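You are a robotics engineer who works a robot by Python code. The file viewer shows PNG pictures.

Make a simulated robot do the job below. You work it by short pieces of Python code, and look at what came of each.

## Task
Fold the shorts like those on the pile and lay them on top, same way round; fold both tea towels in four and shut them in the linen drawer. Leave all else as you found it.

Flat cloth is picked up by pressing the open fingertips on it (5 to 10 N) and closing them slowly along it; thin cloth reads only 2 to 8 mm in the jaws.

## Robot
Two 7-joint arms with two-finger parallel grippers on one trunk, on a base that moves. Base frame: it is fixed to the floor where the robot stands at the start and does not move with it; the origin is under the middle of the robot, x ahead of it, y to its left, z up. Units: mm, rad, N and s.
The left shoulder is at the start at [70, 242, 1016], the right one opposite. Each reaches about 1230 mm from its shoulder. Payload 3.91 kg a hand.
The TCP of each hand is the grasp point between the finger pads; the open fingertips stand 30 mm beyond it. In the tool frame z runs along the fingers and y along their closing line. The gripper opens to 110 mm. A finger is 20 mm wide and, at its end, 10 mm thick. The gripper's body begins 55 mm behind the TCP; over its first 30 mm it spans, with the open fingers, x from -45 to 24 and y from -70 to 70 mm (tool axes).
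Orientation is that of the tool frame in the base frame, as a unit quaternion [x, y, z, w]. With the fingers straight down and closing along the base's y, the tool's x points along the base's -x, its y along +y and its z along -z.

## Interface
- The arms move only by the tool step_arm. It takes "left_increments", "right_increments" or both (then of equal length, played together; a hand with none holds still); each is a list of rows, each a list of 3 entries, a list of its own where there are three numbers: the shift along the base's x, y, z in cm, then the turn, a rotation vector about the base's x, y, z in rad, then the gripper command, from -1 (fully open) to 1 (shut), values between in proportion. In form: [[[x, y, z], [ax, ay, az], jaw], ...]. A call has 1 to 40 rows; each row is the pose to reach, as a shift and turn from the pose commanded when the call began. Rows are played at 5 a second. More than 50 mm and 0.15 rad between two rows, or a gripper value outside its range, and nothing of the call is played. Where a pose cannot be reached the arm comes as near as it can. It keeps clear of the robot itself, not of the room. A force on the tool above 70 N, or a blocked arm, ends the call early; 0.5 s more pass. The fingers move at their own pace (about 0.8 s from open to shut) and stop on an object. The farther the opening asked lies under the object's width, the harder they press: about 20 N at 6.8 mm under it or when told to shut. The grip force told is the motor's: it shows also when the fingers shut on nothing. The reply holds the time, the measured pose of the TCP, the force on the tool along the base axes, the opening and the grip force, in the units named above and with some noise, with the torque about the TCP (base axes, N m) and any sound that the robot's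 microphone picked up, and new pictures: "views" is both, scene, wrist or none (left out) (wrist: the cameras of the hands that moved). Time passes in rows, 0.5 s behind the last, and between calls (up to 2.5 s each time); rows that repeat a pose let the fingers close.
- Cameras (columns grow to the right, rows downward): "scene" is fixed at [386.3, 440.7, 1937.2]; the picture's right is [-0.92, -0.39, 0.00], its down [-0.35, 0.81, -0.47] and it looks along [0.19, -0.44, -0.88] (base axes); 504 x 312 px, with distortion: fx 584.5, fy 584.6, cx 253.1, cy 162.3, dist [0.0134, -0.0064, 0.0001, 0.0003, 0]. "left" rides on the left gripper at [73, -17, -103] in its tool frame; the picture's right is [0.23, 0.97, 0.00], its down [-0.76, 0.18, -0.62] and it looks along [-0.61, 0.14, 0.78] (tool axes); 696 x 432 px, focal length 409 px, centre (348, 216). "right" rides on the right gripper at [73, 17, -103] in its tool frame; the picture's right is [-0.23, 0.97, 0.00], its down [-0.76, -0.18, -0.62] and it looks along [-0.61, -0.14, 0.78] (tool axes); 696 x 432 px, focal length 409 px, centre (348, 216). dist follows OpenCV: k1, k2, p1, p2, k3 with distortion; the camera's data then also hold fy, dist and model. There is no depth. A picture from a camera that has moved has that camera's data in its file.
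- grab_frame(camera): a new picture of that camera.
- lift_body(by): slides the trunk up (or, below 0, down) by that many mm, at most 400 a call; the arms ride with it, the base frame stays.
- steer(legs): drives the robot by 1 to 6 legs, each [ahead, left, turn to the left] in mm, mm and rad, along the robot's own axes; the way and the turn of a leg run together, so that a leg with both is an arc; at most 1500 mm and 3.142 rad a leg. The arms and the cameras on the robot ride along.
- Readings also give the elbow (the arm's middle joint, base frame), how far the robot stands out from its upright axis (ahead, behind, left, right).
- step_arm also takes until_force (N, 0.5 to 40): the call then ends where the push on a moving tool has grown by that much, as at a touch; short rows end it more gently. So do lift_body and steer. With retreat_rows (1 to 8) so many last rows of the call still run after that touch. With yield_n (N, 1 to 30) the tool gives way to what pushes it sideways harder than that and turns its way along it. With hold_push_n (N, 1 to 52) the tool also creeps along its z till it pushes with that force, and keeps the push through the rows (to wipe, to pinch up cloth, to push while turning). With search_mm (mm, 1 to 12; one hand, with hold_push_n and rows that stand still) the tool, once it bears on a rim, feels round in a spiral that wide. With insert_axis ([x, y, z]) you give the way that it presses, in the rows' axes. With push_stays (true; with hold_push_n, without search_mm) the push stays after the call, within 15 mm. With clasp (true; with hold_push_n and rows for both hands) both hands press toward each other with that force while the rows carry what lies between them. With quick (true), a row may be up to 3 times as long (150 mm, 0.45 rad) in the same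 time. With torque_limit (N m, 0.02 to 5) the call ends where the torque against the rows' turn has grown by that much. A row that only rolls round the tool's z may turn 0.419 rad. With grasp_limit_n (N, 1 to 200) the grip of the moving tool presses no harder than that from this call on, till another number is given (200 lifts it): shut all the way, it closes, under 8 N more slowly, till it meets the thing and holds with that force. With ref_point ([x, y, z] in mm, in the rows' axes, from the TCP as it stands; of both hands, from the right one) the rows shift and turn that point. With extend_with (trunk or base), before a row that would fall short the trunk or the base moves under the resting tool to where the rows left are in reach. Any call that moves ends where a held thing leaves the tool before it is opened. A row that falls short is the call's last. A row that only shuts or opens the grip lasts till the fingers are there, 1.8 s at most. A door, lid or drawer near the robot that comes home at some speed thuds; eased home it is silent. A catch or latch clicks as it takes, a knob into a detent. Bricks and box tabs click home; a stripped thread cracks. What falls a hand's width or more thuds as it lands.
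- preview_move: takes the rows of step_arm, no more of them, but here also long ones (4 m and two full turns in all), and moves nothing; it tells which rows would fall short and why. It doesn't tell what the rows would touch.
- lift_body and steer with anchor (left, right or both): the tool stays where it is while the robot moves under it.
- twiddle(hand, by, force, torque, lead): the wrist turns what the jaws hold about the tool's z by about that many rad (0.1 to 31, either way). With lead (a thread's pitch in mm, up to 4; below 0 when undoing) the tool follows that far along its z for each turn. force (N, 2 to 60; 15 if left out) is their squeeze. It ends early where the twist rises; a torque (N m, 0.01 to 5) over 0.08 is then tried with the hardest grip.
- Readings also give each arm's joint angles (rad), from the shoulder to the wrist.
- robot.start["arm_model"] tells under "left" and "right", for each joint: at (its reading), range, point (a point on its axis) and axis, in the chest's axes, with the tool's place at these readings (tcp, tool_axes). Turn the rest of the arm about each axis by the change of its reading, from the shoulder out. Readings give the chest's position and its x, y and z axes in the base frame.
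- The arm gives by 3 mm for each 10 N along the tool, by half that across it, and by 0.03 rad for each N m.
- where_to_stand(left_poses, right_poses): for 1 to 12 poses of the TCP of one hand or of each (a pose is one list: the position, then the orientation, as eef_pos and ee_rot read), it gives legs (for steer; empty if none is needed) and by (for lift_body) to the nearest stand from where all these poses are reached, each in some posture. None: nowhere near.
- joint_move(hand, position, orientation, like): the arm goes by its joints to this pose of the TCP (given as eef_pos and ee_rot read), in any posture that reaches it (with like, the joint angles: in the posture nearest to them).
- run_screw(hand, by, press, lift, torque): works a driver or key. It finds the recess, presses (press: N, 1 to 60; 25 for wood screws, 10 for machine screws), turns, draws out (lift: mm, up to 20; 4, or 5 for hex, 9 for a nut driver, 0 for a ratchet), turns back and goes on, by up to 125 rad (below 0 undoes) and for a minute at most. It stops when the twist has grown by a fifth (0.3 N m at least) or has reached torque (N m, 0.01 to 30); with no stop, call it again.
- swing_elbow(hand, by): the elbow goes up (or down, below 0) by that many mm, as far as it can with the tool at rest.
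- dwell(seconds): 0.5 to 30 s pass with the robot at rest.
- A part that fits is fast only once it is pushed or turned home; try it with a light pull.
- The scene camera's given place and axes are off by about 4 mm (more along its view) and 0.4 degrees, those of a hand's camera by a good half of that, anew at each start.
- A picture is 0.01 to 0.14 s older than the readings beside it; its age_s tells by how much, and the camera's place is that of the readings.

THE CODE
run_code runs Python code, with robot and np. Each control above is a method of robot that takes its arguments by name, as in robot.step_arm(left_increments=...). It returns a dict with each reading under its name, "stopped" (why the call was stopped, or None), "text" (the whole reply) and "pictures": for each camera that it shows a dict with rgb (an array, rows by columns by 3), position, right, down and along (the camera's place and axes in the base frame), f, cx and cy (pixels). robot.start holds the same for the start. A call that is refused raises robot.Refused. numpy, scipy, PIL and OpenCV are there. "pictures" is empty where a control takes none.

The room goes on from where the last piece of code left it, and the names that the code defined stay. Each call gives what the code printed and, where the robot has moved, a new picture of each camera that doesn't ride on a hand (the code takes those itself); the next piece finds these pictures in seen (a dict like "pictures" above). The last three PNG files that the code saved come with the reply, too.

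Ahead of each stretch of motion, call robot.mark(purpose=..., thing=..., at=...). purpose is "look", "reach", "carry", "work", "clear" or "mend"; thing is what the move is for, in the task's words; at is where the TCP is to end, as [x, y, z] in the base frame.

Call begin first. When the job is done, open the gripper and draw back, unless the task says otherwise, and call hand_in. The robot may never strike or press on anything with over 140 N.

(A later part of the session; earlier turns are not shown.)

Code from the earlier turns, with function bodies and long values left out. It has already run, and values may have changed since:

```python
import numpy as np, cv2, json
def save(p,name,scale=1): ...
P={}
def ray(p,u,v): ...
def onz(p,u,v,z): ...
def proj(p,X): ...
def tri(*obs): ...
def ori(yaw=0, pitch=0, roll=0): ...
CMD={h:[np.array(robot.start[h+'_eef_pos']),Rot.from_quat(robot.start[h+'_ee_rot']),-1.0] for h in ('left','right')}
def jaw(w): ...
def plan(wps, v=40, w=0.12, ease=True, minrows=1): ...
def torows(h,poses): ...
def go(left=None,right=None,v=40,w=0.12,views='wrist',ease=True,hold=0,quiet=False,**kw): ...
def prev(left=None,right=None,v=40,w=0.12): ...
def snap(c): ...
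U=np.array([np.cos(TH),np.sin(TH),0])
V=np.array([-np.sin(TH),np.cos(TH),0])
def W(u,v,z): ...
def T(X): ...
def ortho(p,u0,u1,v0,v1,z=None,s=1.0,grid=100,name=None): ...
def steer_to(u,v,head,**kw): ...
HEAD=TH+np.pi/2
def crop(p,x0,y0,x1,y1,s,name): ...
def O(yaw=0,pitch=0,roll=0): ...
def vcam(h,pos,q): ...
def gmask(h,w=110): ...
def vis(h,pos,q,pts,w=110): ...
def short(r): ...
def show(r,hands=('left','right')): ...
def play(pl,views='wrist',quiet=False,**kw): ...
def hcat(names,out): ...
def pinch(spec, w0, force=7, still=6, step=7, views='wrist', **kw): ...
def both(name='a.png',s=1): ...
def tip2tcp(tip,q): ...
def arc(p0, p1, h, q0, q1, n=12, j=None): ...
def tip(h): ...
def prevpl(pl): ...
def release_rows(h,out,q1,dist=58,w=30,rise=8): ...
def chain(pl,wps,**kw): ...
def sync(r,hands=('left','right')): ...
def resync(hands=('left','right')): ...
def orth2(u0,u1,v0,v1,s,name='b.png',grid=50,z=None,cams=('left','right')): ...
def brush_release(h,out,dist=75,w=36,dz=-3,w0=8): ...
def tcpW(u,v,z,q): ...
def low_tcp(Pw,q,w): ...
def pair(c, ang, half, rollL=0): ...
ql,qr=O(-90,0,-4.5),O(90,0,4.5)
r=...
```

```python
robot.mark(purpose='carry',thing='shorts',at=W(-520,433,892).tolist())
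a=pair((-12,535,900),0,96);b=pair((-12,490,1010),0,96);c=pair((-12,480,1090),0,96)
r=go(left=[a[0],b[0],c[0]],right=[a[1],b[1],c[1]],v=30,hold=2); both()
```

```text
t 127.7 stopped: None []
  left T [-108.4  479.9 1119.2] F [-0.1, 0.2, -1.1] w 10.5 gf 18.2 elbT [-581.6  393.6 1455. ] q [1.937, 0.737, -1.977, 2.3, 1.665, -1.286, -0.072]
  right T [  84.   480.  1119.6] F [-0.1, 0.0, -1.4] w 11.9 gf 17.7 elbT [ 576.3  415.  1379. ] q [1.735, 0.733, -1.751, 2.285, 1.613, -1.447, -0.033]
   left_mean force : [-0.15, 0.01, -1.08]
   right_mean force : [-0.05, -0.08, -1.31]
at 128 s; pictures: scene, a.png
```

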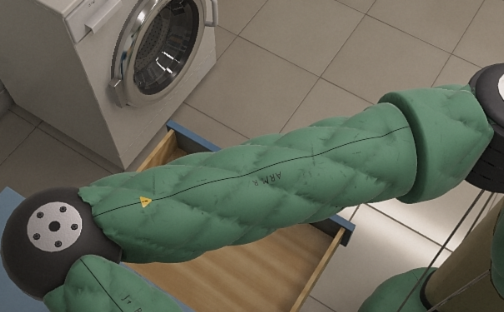

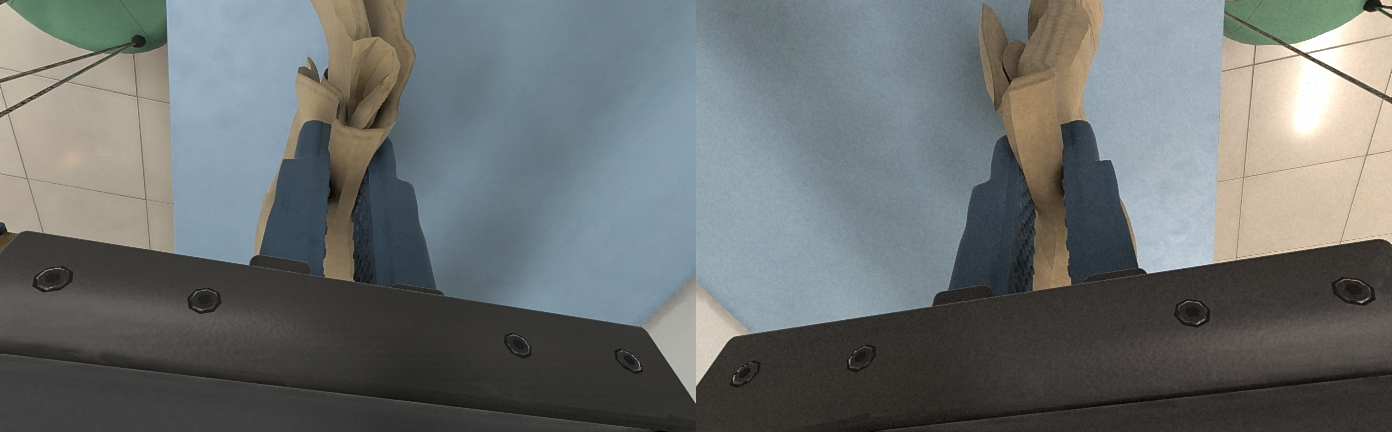

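```python
robot.mark(purpose='carry',thing='shorts',at=W(-520,433,892).tolist())
r=steer_to(-200,-75,HEAD)
cm=(T(tip('left'))+T(tip('right')))/2; print(cm, np.linalg.norm(tip('left')-tip('right')))
seq=[pair((cm[0]-10,cm[1]+15,1112),20,96),pair((-235,520,1115),50,96),pair((-262,534,1100),80,96),pair((-282,536,1078),90,96)]
Lw=[s[0] for s in seq];Rw=[s[1] for s in seq]
pl=plan({'left':Lw,'right':Rw},v=30,w=0.1)
if prevpl(pl):
    r=play(pl); both(); orth2(-600,-150,300,750,1.5,z=848)
```

```text
t 130.2 stopped: None []
  left T [-302.1  479.3 1119.5] F [-0.1, -0.3, -1.4] w 10.5 gf 17.6 elbT [-777.4  393.6 1455. ] q [1.937, 0.733, -1.977, 2.3, 1.665, -1.288, -0.072]
  right T [-109.6  479.7 1119.1] F [-0.1, -0.3, -1.5] w 11.9 gf 18.2 elbT [ 379.5  414.9 1379. ] q [1.735, 0.737, -1.751, 2.285, 1.613, -1.445, -0.033]
[-211.3, -42.4, 1.402] [-201.1  -77.4    0. ] [610.0, 270.0, 670.0, 670.0]
[-205.9  479.4 1089.5] 192.98299903245103
every row is in reach
t 135.4 stopped: None []
  left T [-285.   440.2 1107.6] F [-0.4, 0.3, -0.9] w 9.5 gf 17.1 elbT [-753.   404.9 1476. ] q [1.976, 0.675, -2.032, 2.37, 1.646, -1.211, 1.607]
  right T [-285.7  632.  1107. ] F [0.0, -0.3, -1.3] w 10.5 gf 15.2 elbT [ 201.7  511.3 1354. ] q [1.651, 0.365, -1.688, 1.798, 1.614, -1.468, -1.714]
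at 136 s; pictures: scene, a.png, b.png
```

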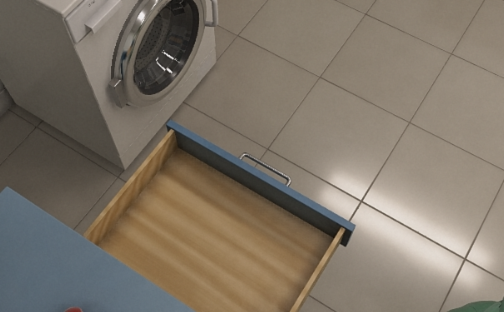

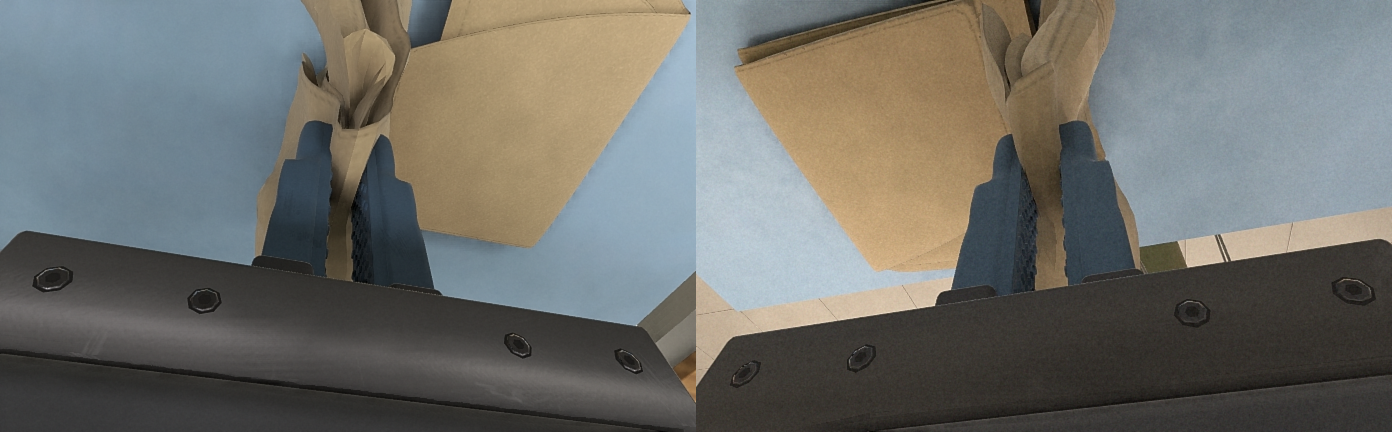

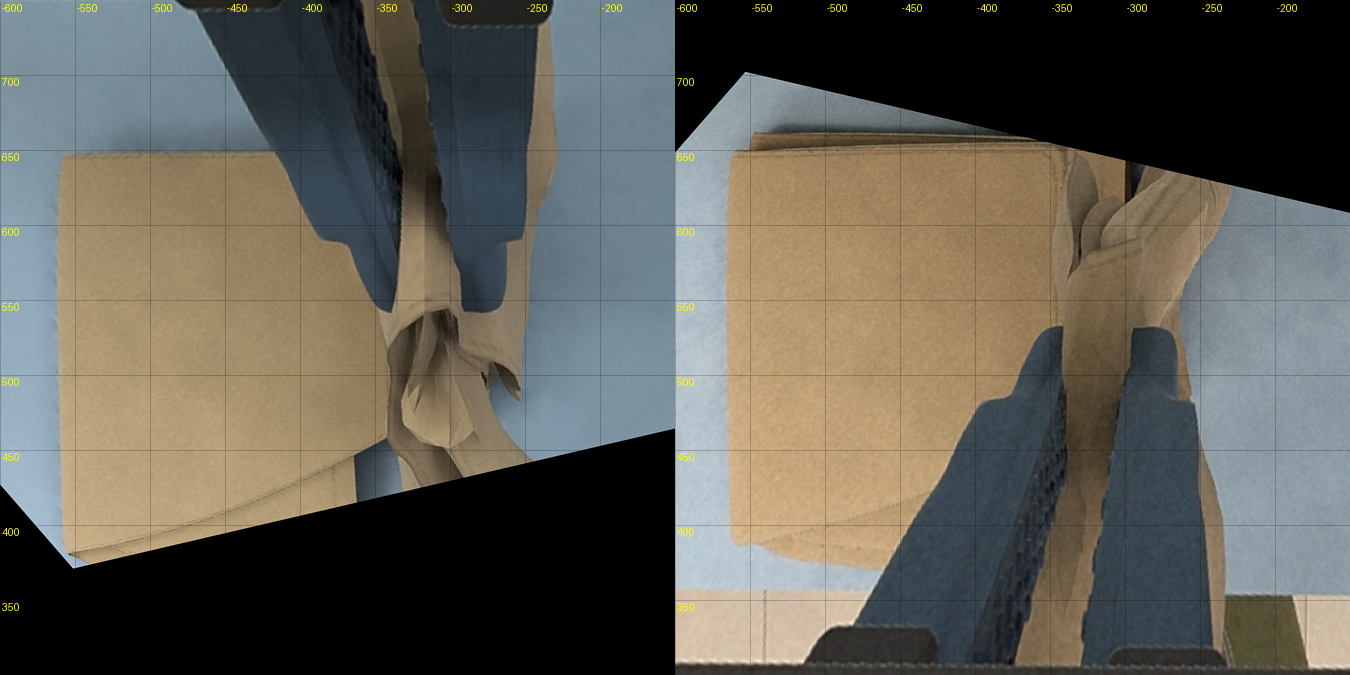

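```python
resync()
seq=[pair((u,526,z),90,96) for u,z in [(-303,1059),(-368,1028),(-430,985),(-480,930),(-508,885),(-514,866)]]
pl=plan({'left':[s[0] for s in seq],'right':[s[1] for s in seq]},v=20)
if prevpl(pl):
    r=play(pl); both(); orth2(-650,-250,330,730,1.7,z=860)
```

```text
resync left [-3.   0.7 -0.4] 0.003
resync right [-3.6  0.6 -1. ] 0.003
every row is in reach
t 142.5 stopped: None []
  left T [-513.7  429.8  896.7] F [0.1, 0.2, 1.8] w 9.5 gf 16.4 elbT [-923.3  237.8 1304. ] q [1.607, 1.157, -2.159, 2.318, 1.168, -1.169, 1.239]
  right T [-513.5  621.8  897.2] F [1.0, -0.2, 1.0] w 10.5 gf 15.9 elbT [ -32.4  522.  1226. ] q [1.419, -0.075, -1.813, 1.354, 1.457, -1.302, -1.679]
at 143 s; pictures: scene, a.png, b.png
```

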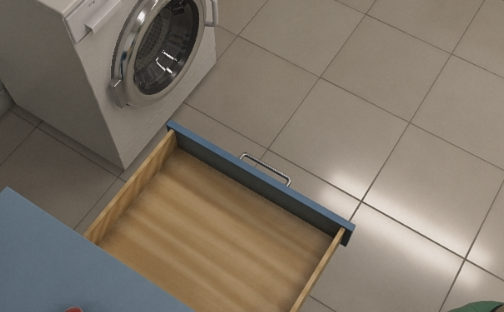

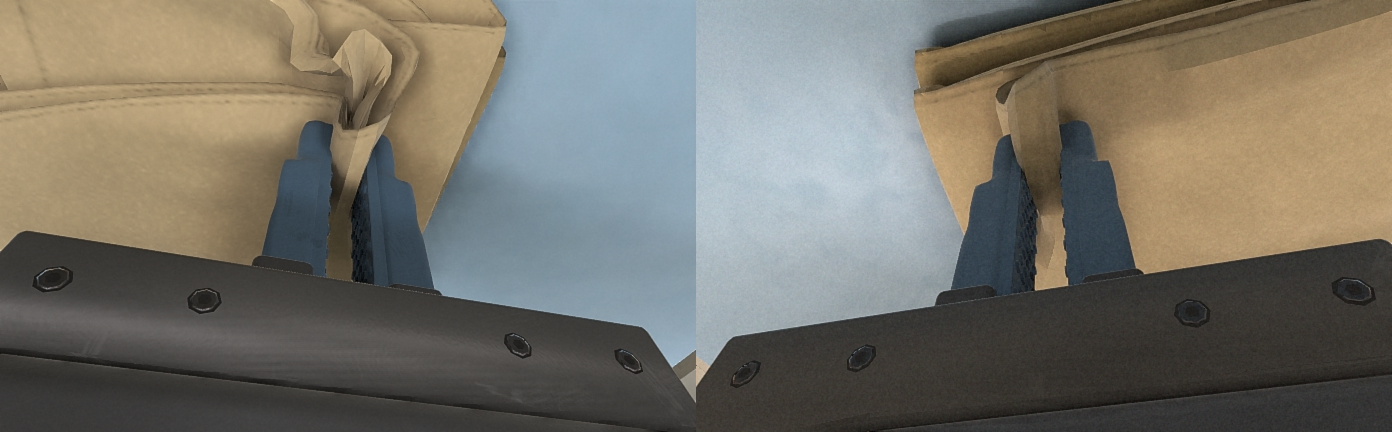

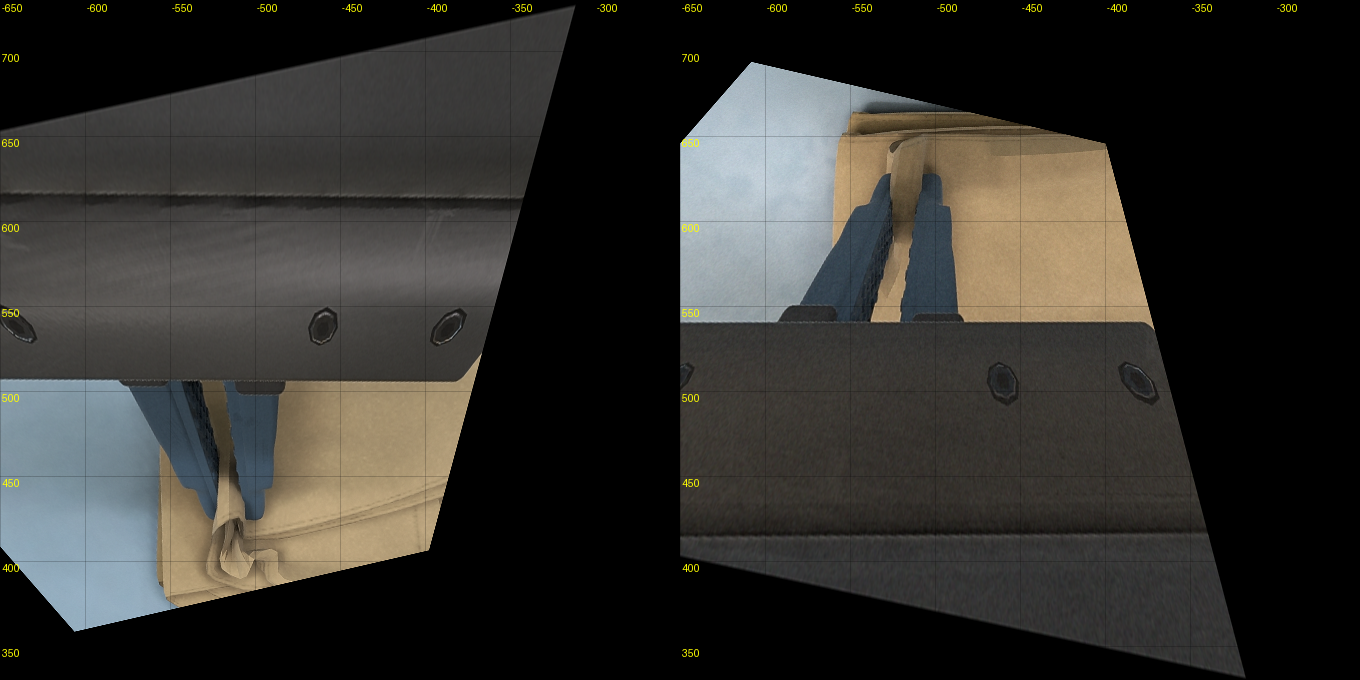

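```python
robot.mark(purpose='clear',thing='shorts',at=W(-470,400,1020).tolist())
pl={}
for h in ('left','right'):
    p,q,j=CMD[h]; rows=[(p-U*(w-10)/2+[0,0,dz],q,jaw(w)) for w,dz in ((22,0),(36,1),(52,2),(68,4))]
    p=rows[-1][0]; rows+=[(p-U*6+[0,0,6],q,jaw(72)),(p-U*14+[0,0,14],q,jaw(72)),(p-U*18+[0,0,36],q,jaw(72))]
    pl[h]=rows
pl=chain(pl,{'left':[(W(-480,400,1010),O(-15),-1)],'right':[(W(-400,660,1060),O(150),-1)]},v=36)
if prevpl(pl):
    r=play(pl); both(); orth2(-650,-230,300,730,1.6,z=868)
```

```text
every row is in reach
t 147.1 stopped: None []
  left T [-479.6  399.8 1009.5] F [-0.3, 0.3, 0.1] w 107.4 gf 0.2 elbT [-928.5  226.8 1344. ] q [1.758, 1.18, -2.084, 2.473, 1.33, -1.306, 1.049]
  right T [-398.   659.3 1061.4] F [0.1, 0.1, 0.1] w 107.8 gf 0.2 elbT [  91.3  534.  1322. ] q [1.585, 0.155, -1.698, 1.571, 1.571, -1.436, -1.203]
at 147 s; pictures: scene, a.png, b.png
```

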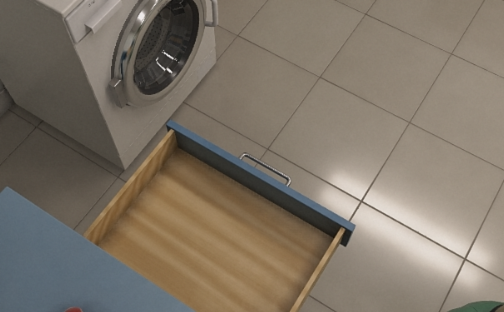

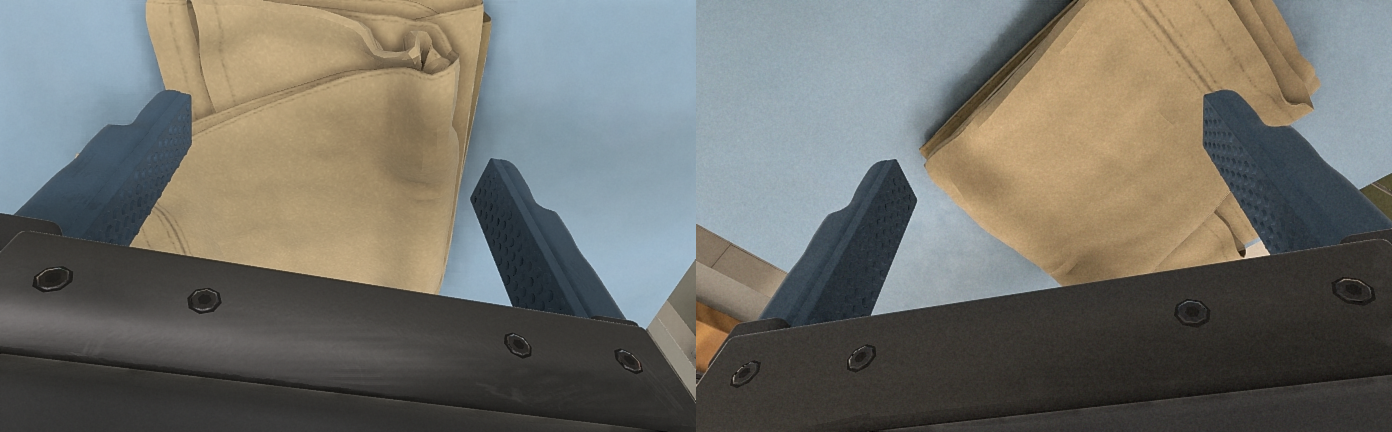

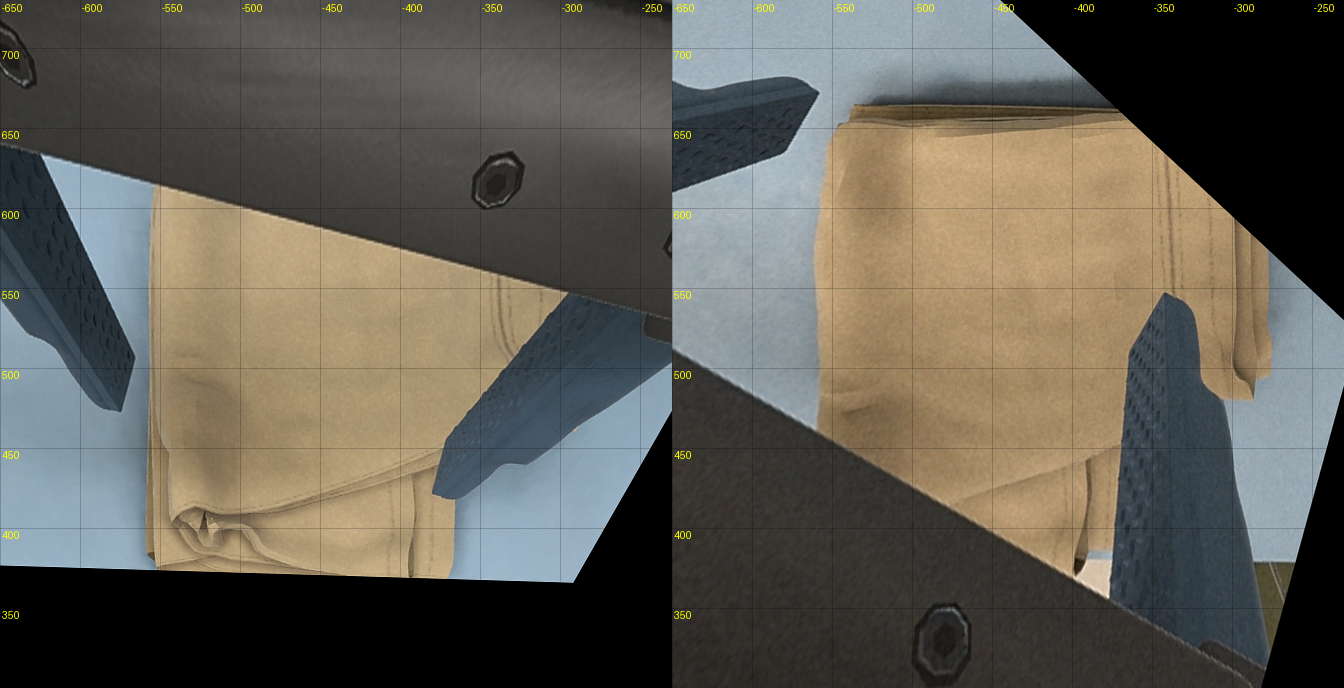

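```python
robot.mark(purpose='reach',thing='red tea towel',at=W(560,480,1080).tolist())
r=steer_to(40,-77,HEAD)
snap('left');snap('right'); both('a.png')
```

```text
t 149.5 stopped: None []
  left T [-234.5  402.3 1009.6] F [-0.2, 0.1, 0.4] w 107.4 gf 0.1 elbT [-686.   232.7 1344. ] q [1.758, 1.182, -2.086, 2.473, 1.33, -1.306, 1.047]
  right T [-150.8  661.  1061.2] F [-0.1, -0.2, -0.5] w 107.8 gf 0.1 elbT [ 336.3  531.3 1321. ] q [1.585, 0.154, -1.698, 1.569, 1.571, -1.436, -1.203]
[31.1, -81.9, 1.395] [ 44.5 -75.5   0. ] [820.0, 270.0, 820.0, 360.0]
at 150 s; pictures: scene, a.png
```

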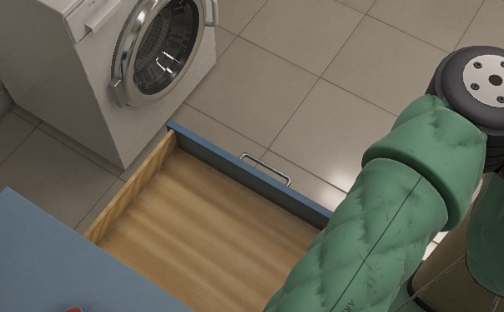

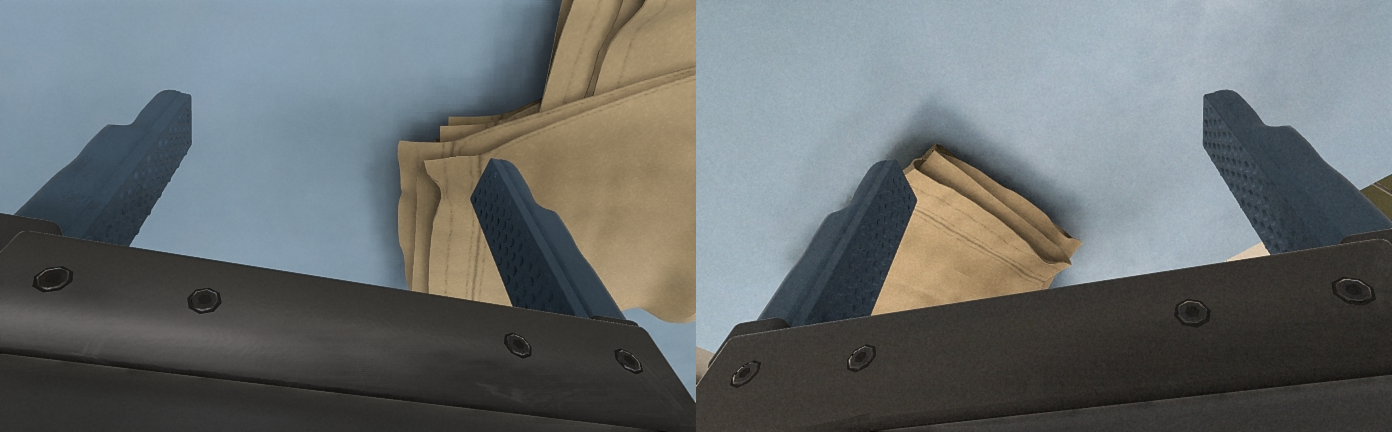

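```python
robot.mark(purpose='reach',thing='red tea towel',at=W(590,400,1110).tolist())
pl=plan({'left':[(W(0,470,1080),O(-50,5),-1),(W(310,540,1080),O(-100,12),-1)],'right':[(W(250,600,1110),O(85),-1),(W(610,400,1110),O(13),-1)]},v=45,w=0.13)
if prevpl(pl):
    r=play(pl); save(P['left'],'a.png',2); save(P['right'],'b.png',2); orth2(420,820,380,720,1.75,name='c.png',z=835)
```

```text
every row is in reach
t 154.7 stopped: None []
  left T [ 310.9  539.7 1079.9] F [-0.4, -0.1, 0.0] w 107.4 gf 0.1 elbT [-227.3  534.3 1359. ] q [1.66, 0.126, -1.747, 1.772, 1.641, -1.18, -0.108]
  right T [ 611.   400.3 1109. ] F [-0.1, -0.3, 0.0] w 107.8 gf 0.0 elbT [ 825.4  -56.7 1310. ] q [1.66, 1.723, -1.677, 2.262, 1.539, -1.566, 0.305]
at 155 s; pictures: scene, a.png, b.png, c.png
```

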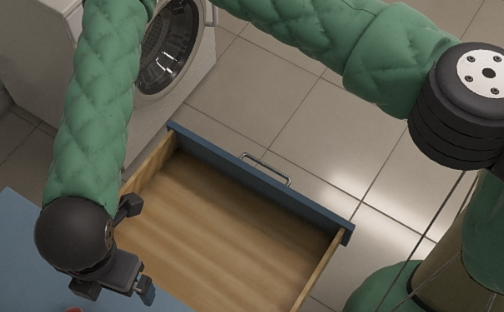

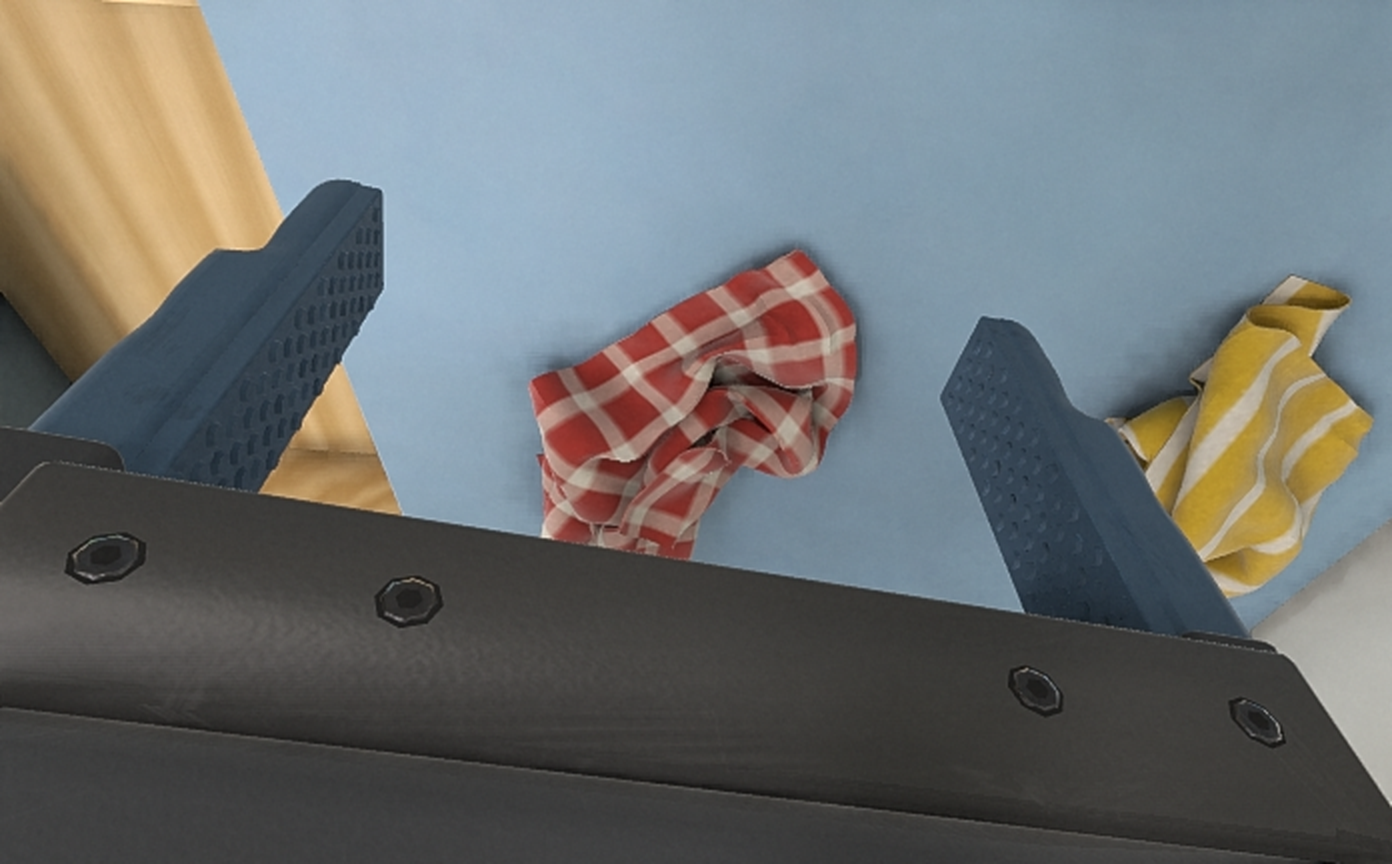

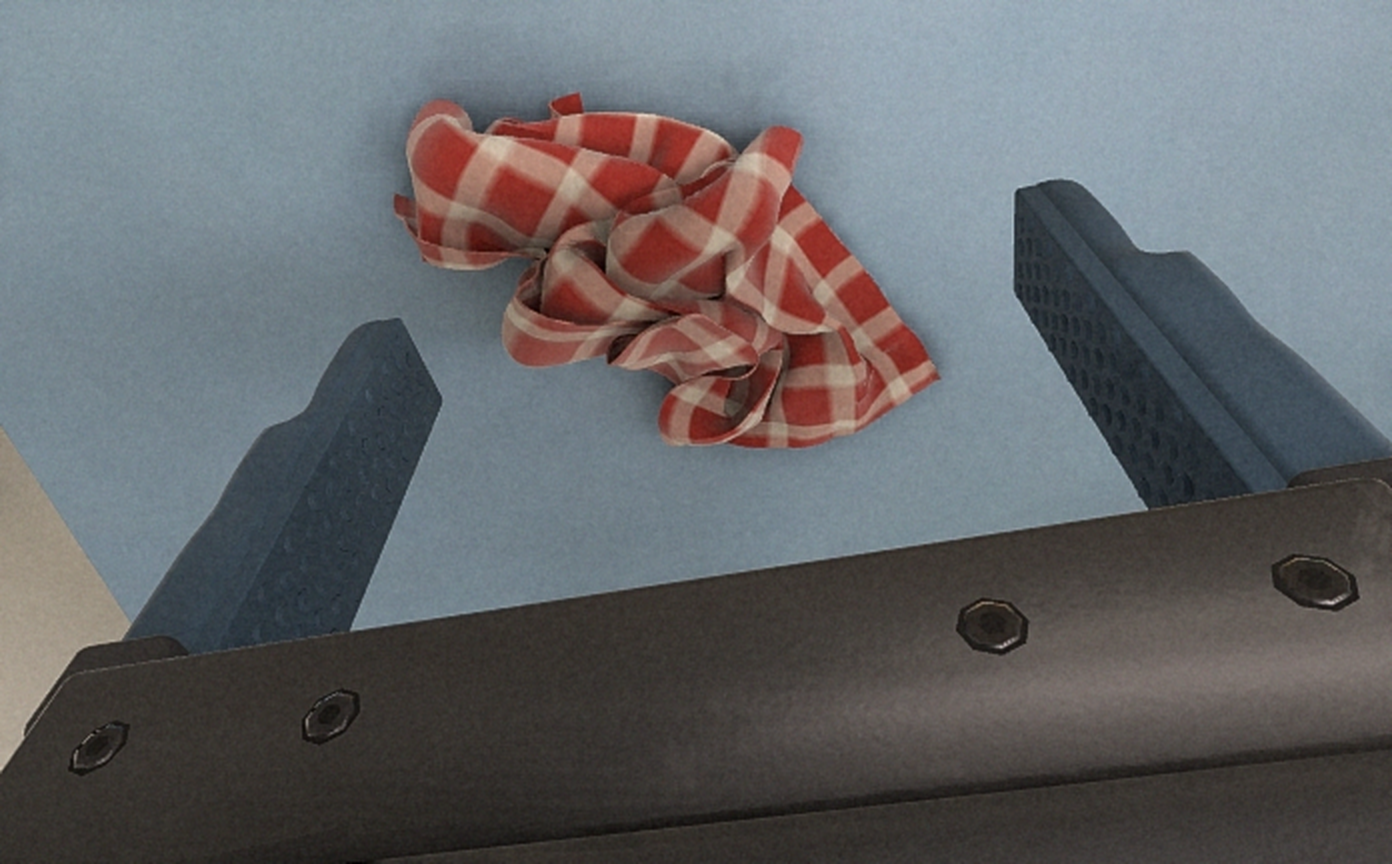

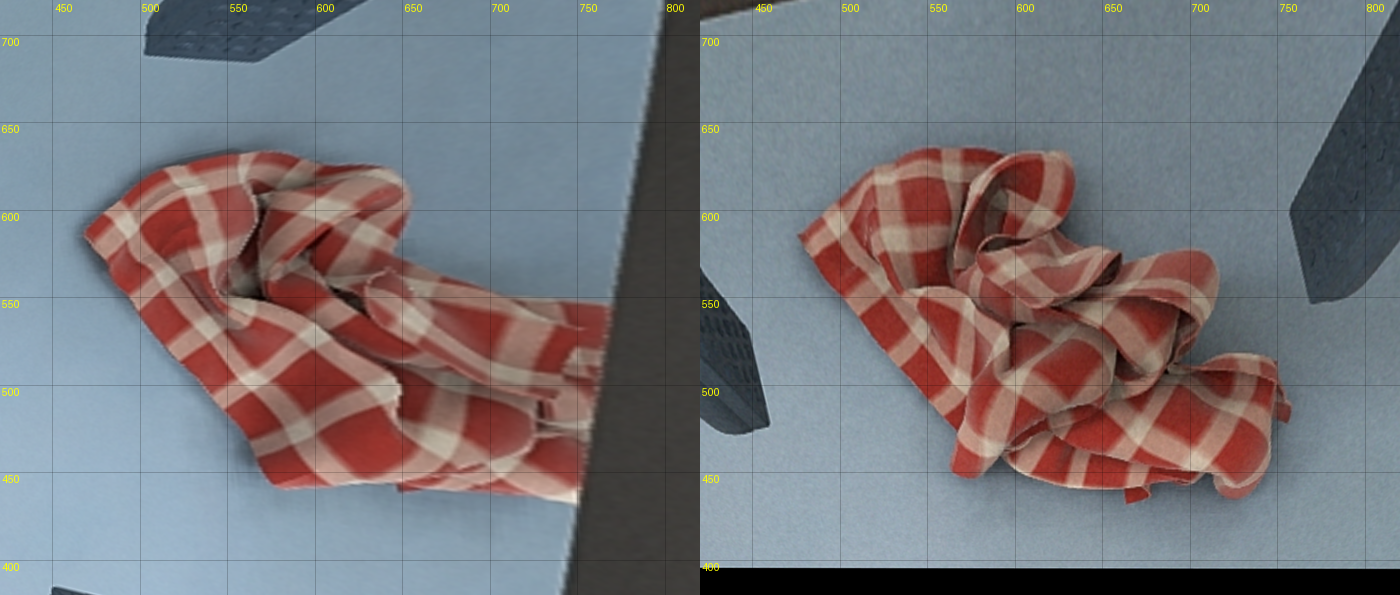

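```python
X,e=tri((P['left'],399.5,124),(P['right'],470.5,189)); print(T(X),e)
resync()
q=O(-6)
robot.mark(purpose='reach',thing='red tea towel',at=tcpW(501,587,824,q).tolist())
pl=plan({'left':[(tcpW(470,580,930,O(-25)),O(-25),jaw(45)),(tcpW(500,587,875,q),q,jaw(32))],'right':[(W(680,400,1110),O(30),-1),(W(700,400,1110),O(35),-1)]},v=42,w=0.13)
if prevpl(pl):
    r=play(pl); both(); orth2(440,600,520,660,4,z=825,grid=20)
```

```text
[472.3 589.  829. ] [0.917954051928284, 0.9179540519281424]
resync left [ 0.8 -0.4 -0.1] 0.003
resync right [ 1.   0.1 -1. ] 0.005
every row is in reach
t 158.3 stopped: None []
  left T [499.  587.1 904.9] F [0.0, 0.5, 0.5] w 33.7 gf 0.0 elbT [  24.5  485.1 1261. ] q [1.48, -0.356, -1.927, 1.084, 1.639, -1.237, 1.344]
  right T [ 699.4  399.8 1110.6] F [-0.2, 0.1, 0.2] w 107.8 gf 0.1 elbT [ 820.4  -93.1 1303. ] q [1.702, 1.791, -1.7, 2.133, 1.541, -1.576, -0.272]
at 158 s; pictures: scene, a.png, b.png
```

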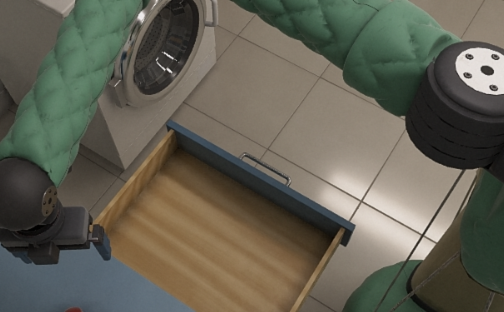

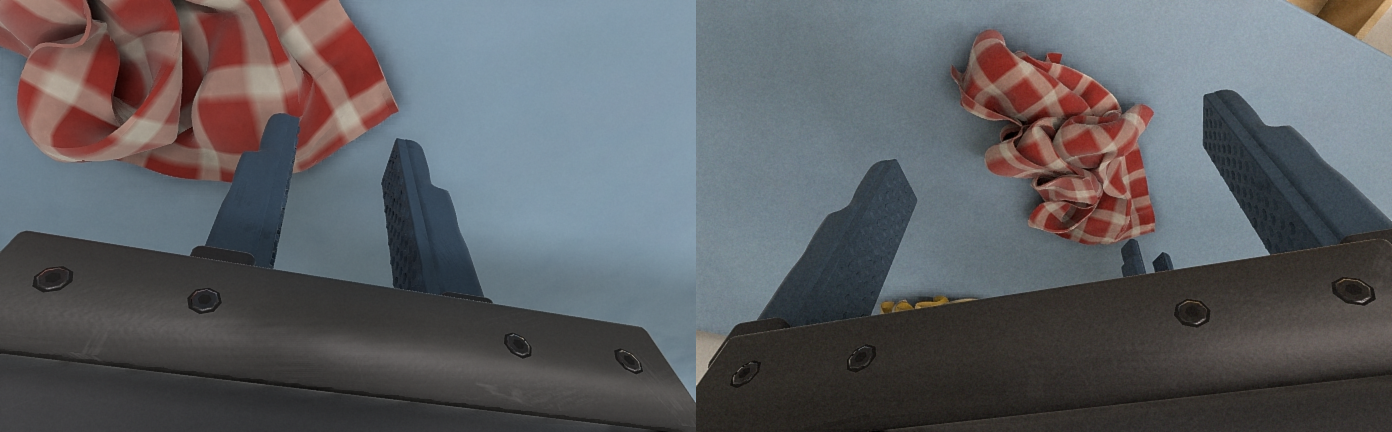

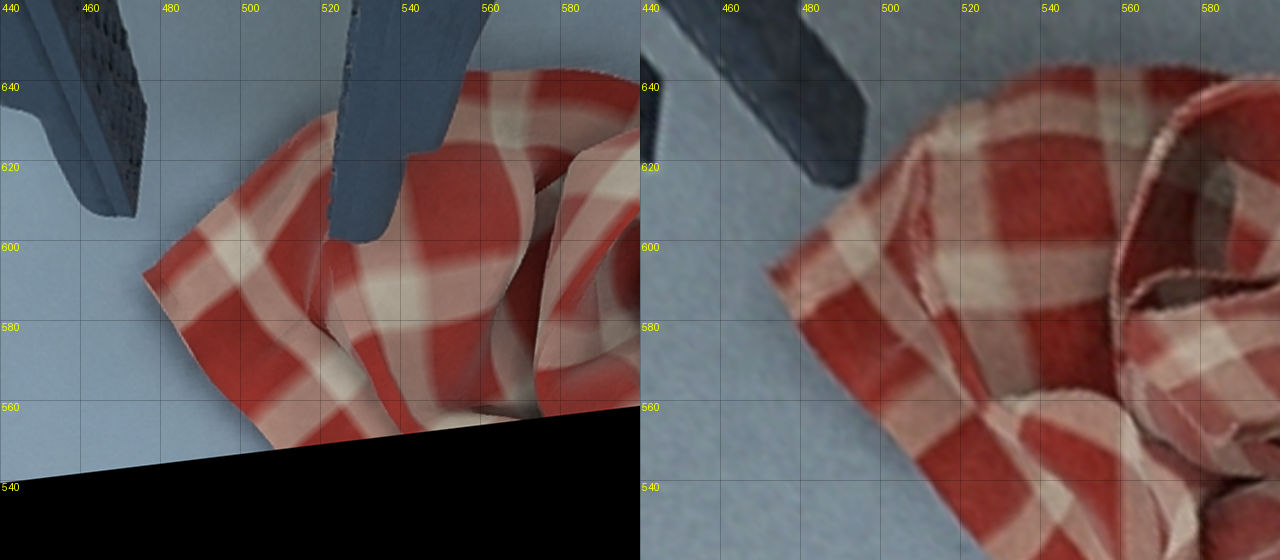

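```python
q=O(-6)
r=go(left=[(tcpW(496,588,836,q),q,None)],v=25,views=None)
d=W(np.cos(np.radians(-6)),np.sin(np.radians(-6)),0)
r=pinch({'left':d*0.6},32,force=6,still=6,step=6); snap('right'); both()
```

```text
t 159.1 stopped: None []
  left T [494.6 587.8 865.9] F [0.1, 0.2, 0.3] w 33.7 gf 0.1 elbT [  27.4  480.5 1239. ] q [1.438, -0.363, -1.963, 1.052, 1.625, -1.201, 1.33]
t 162.0 stopped: None []
  left T [503.5 586.8 851.6] F [-1.5, 0.0, 7.2] w 0.0 gf 15.7 elbT [  40.1  471.5 1224. ] q [1.407, -0.387, -1.965, 1.0, 1.616, -1.204, 1.309]
   left_mean force : [-0.27, 0.24, 2.45]
   right_mean force : [-0.19, -0.05, 0.15]
at 162 s; pictures: scene, a.png
```

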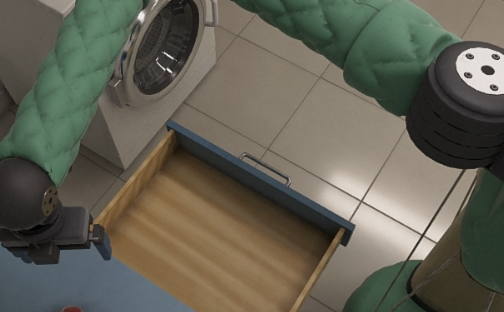

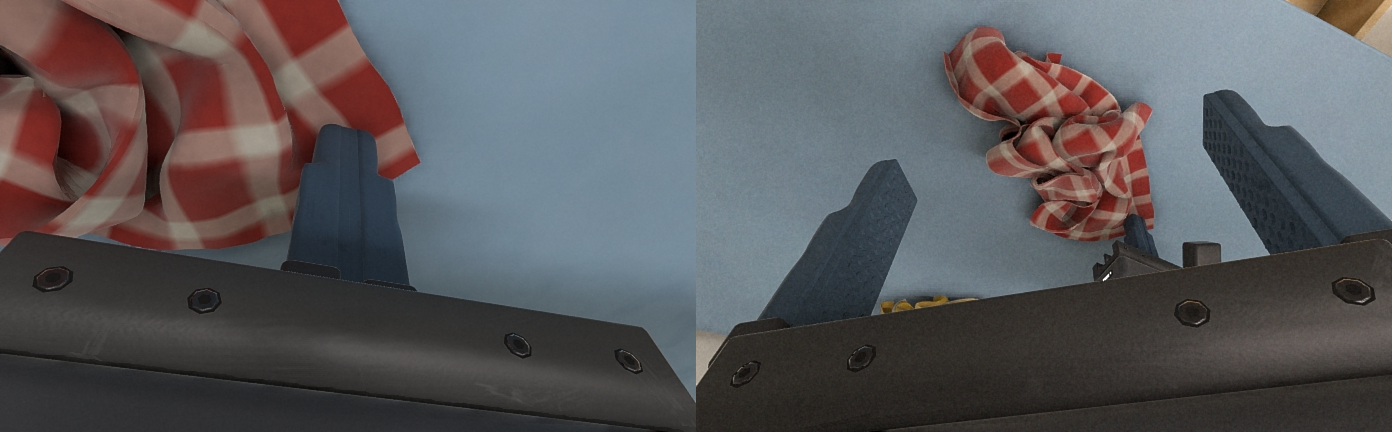

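```python
robot.mark(purpose='mend',thing='red tea towel',at=tcpW(503,587,822,q).tolist())
pl={'left':[(tcpW(503,587,831,q),q,1),(tcpW(500,587,836,q),q,jaw(18)),(tcpW(497,588,836,q),q,jaw(33)),(tcpW(497,588,831,q),q,jaw(33)),(tcpW(497,588,825,q),q,jaw(33)),(tcpW(497,588,822,q),q,jaw(33))]}
r=play(pl); save(P['left'],'b.png')
r=pinch({'left':d*0.6},33,force=7,still=5,step=6); snap('right'); both()
```

```text
t 163.6 stopped: None []
  left T [496.2 588.7 851.8] F [-0.1, 0.5, 0.9] w 33.0 gf 0.0 elbT [  31.2  476.1 1224. ] q [1.405, -0.368, -1.957, 1.023, 1.602, -1.206, 1.321]
t 166.1 stopped: None []
  left T [504.6 587.7 851.5] F [-2.0, 0.3, 7.0] w 3.4 gf 1.7 elbT [  39.1  471.3 1220. ] q [1.396, -0.387, -1.951, 0.995, 1.6, -1.213, 1.309]
   left_mean force : [-1.99, 0.54, 6.97]
   right_mean force : [0.12, -0.16, -0.18]
at 166 s; pictures: scene, b.png, a.png
```

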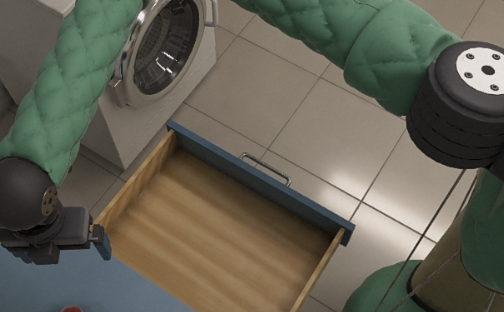

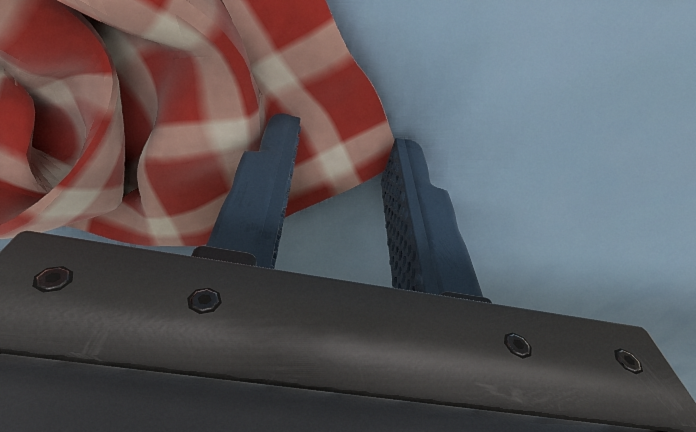

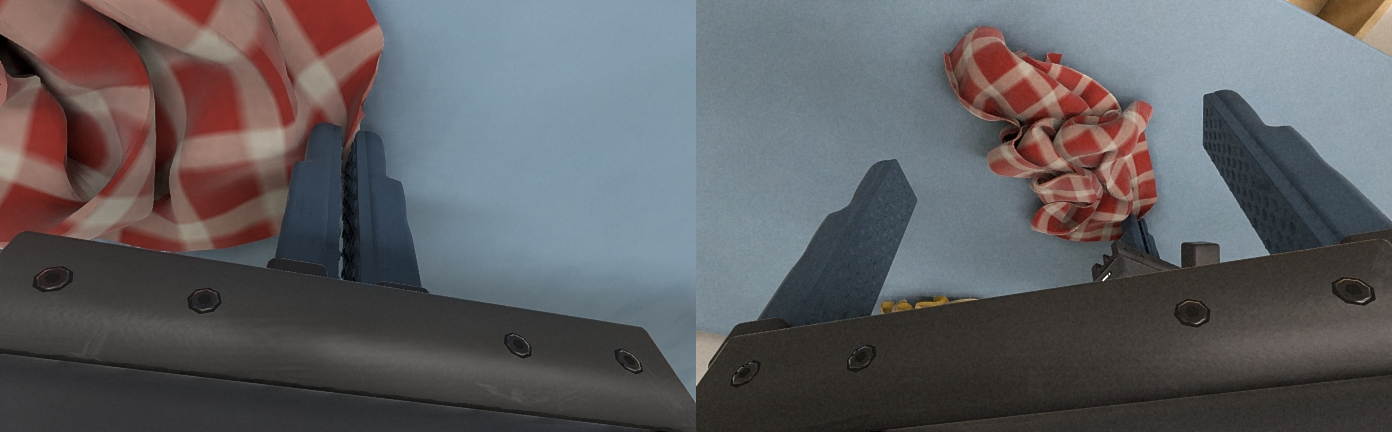

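```python
robot.mark(purpose='work',thing='red tea towel',at=W(150,600,1530).tolist())
r=go(left=[(tcpW(495,588,860,q),q,1),(tcpW(470,590,940,q),q,1)],v=25); snap('right'); both()
qw=O(103,62)
prev(left=[(tcpW(330,600,1250,O(-6,5)),O(-6,5),1),(tcpW(150,620,1530,O(-6,15)),O(-6,15),1)],right=[(W(680,460,1110),O(70,30),-1),(W(560,560,1130),qw,-1)])
```

```text
t 168.1 stopped: None []
  left T [469.6 589.  969.9] F [0.0, 0.3, 0.2] w 2.4 gf 20.3 elbT [ -17.2  504.3 1298. ] q [1.55, -0.271, -1.855, 1.222, 1.632, -1.293, 1.391]
every row is in reach
at 168 s; pictures: scene, a.png
```

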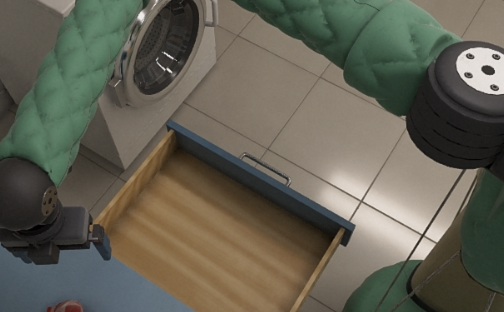

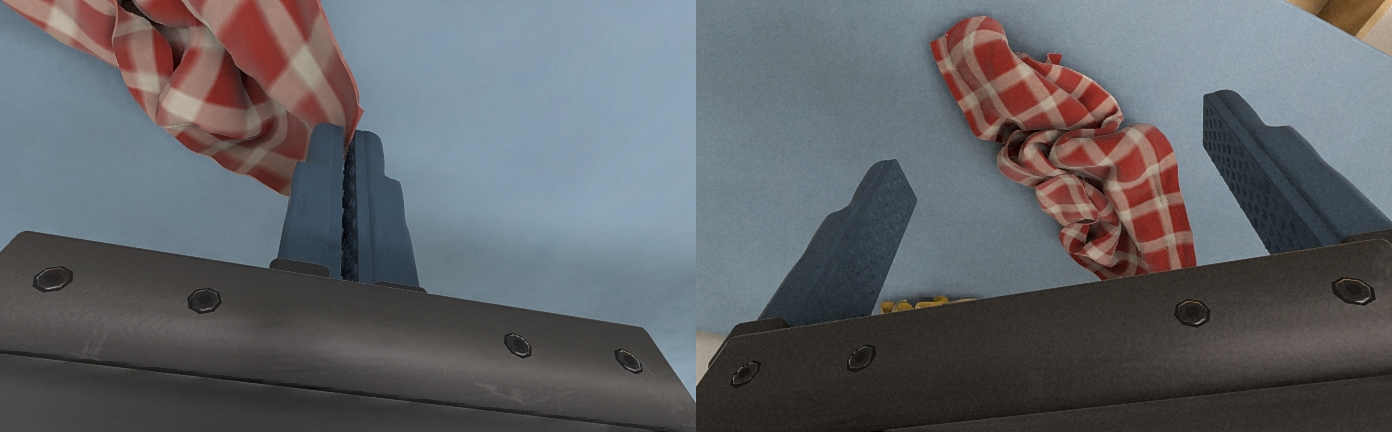

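```python
robot.mark(purpose='work',thing='red tea towel',at=W(150,620,1560).tolist())
r=go(left=[(tcpW(370,600,1250,O(-6,5)),O(-6,5),1),(tcpW(150,620,1530,O(-6,15)),O(-6,15),1)],right=[(W(700,480,1110),O(70,30),-1),(W(600,590,1120),qw,-1)],v=40,hold=5)
save(P['right'],'a.png',2); save(P['left'],'b.png',1)
```

```text
t 173.3 stopped: None []
  left T [ 149.   612.2 1559.3] F [0.2, 0.0, -0.4] w 2.4 gf 19.9 elbT [-332.1  429.2 1613. ] q [2.161, 0.321, -1.478, 1.607, 1.883, -1.714, 1.234]
  right T [ 598.8  590.  1120.6] F [-0.9, 0.7, 0.0] w 107.8 gf 0.0 elbT [ 809.6  130.3 1323. ] q [1.684, 1.37, -1.892, 1.567, 2.672, -1.506, -1.778]
   left_mean force : [0.04, -0.02, -0.38]
   right_mean force : [-0.8, 0.8, -0.01]
at 174 s; pictures: scene, a.png, b.png
```

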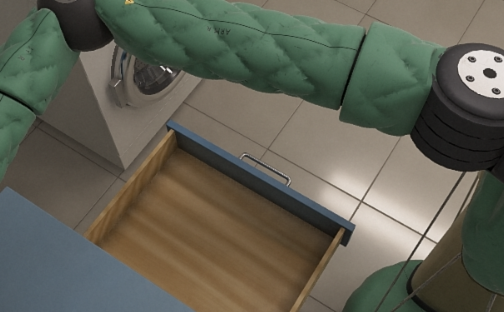

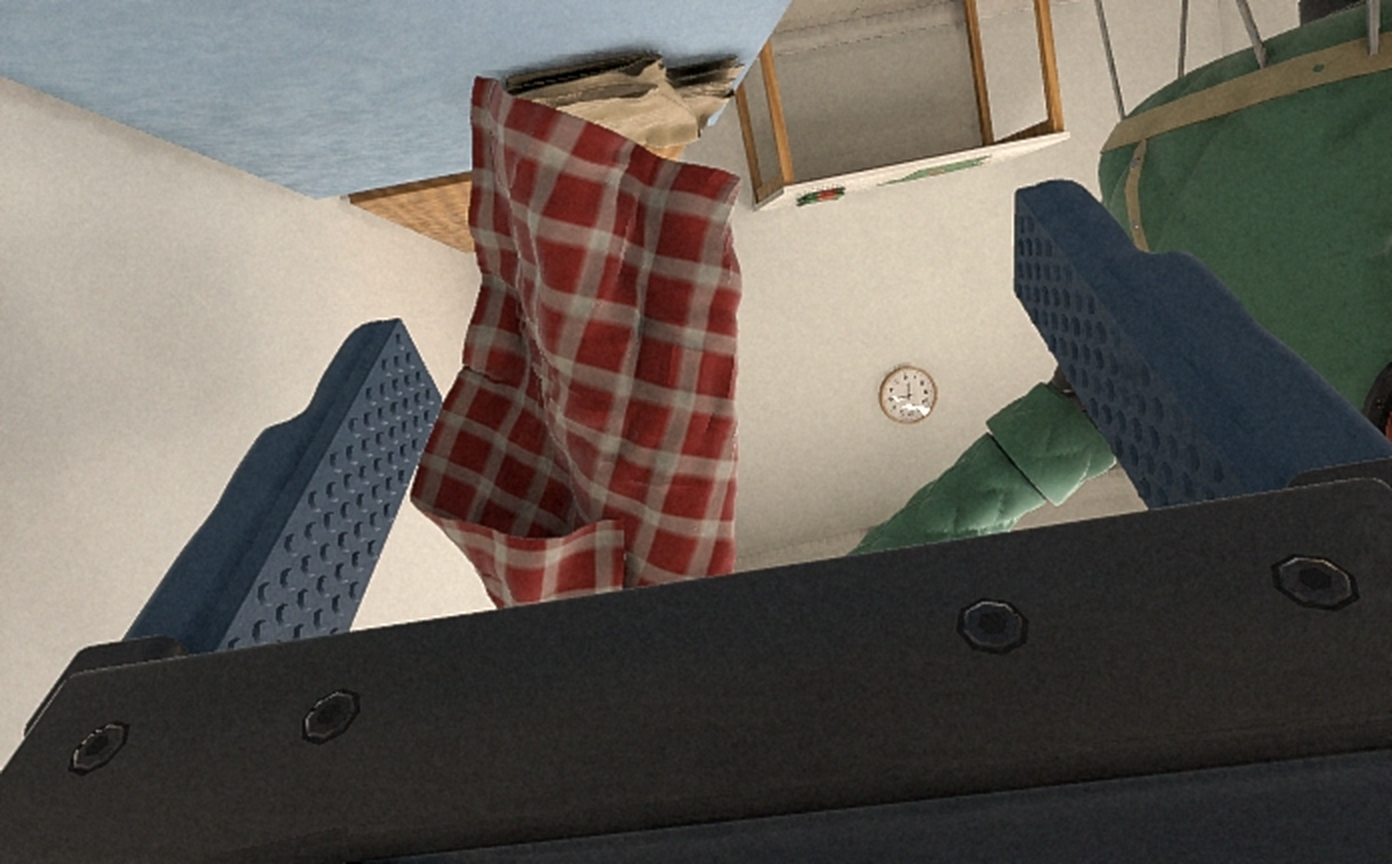

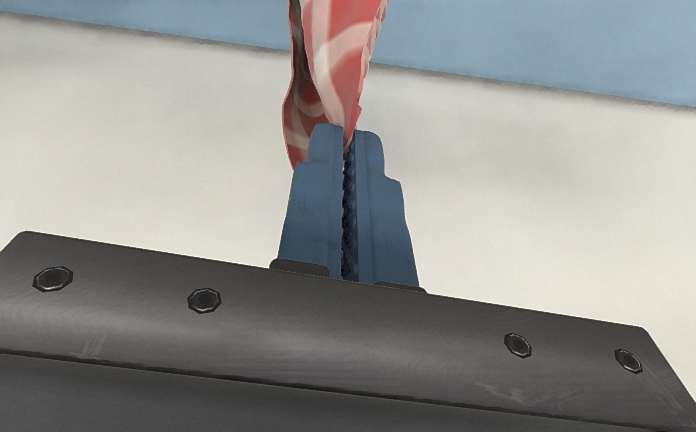

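```python
Rh1=snap('right')
def onu(p,x,y,u):
    o,d=ray(p,x,y); t=(u-o@U)/(d@U); return T(o+d*t)
print('cam',T(Rh1['position']))
for nm,uv in [('D',(243,39)),('B',(369,88)),('A',(311,260)),('far',(206,248))]:
    print(nm,[onu(Rh1,*uv,u) for u in (110,150,200)])
crop(Rh1,170,20,420,320,3.6,'a.png')
```

```text
cam [ 724.4  601.8 1104. ]
D [array([110. , 645.2, 931.4]), array([150. , 642.4, 942.6]), array([200. , 638.9, 956.7])]
B [array([ 110. ,  483.1, 1029.6]), array([ 150. ,  490.8, 1034.4]), array([ 200. ,  500.4, 1040.5])]
A [array([ 110. ,  622. , 1263.3]), array([ 150. ,  620.7, 1252.9]), array([ 200. ,  619.1, 1240. ])]
far [array([ 110. ,  769.4, 1209.1]), array([ 150. ,  758.5, 1202.3]), array([ 200. ,  744.9, 1193.7])]
at 176 s; pictures: a.png
```

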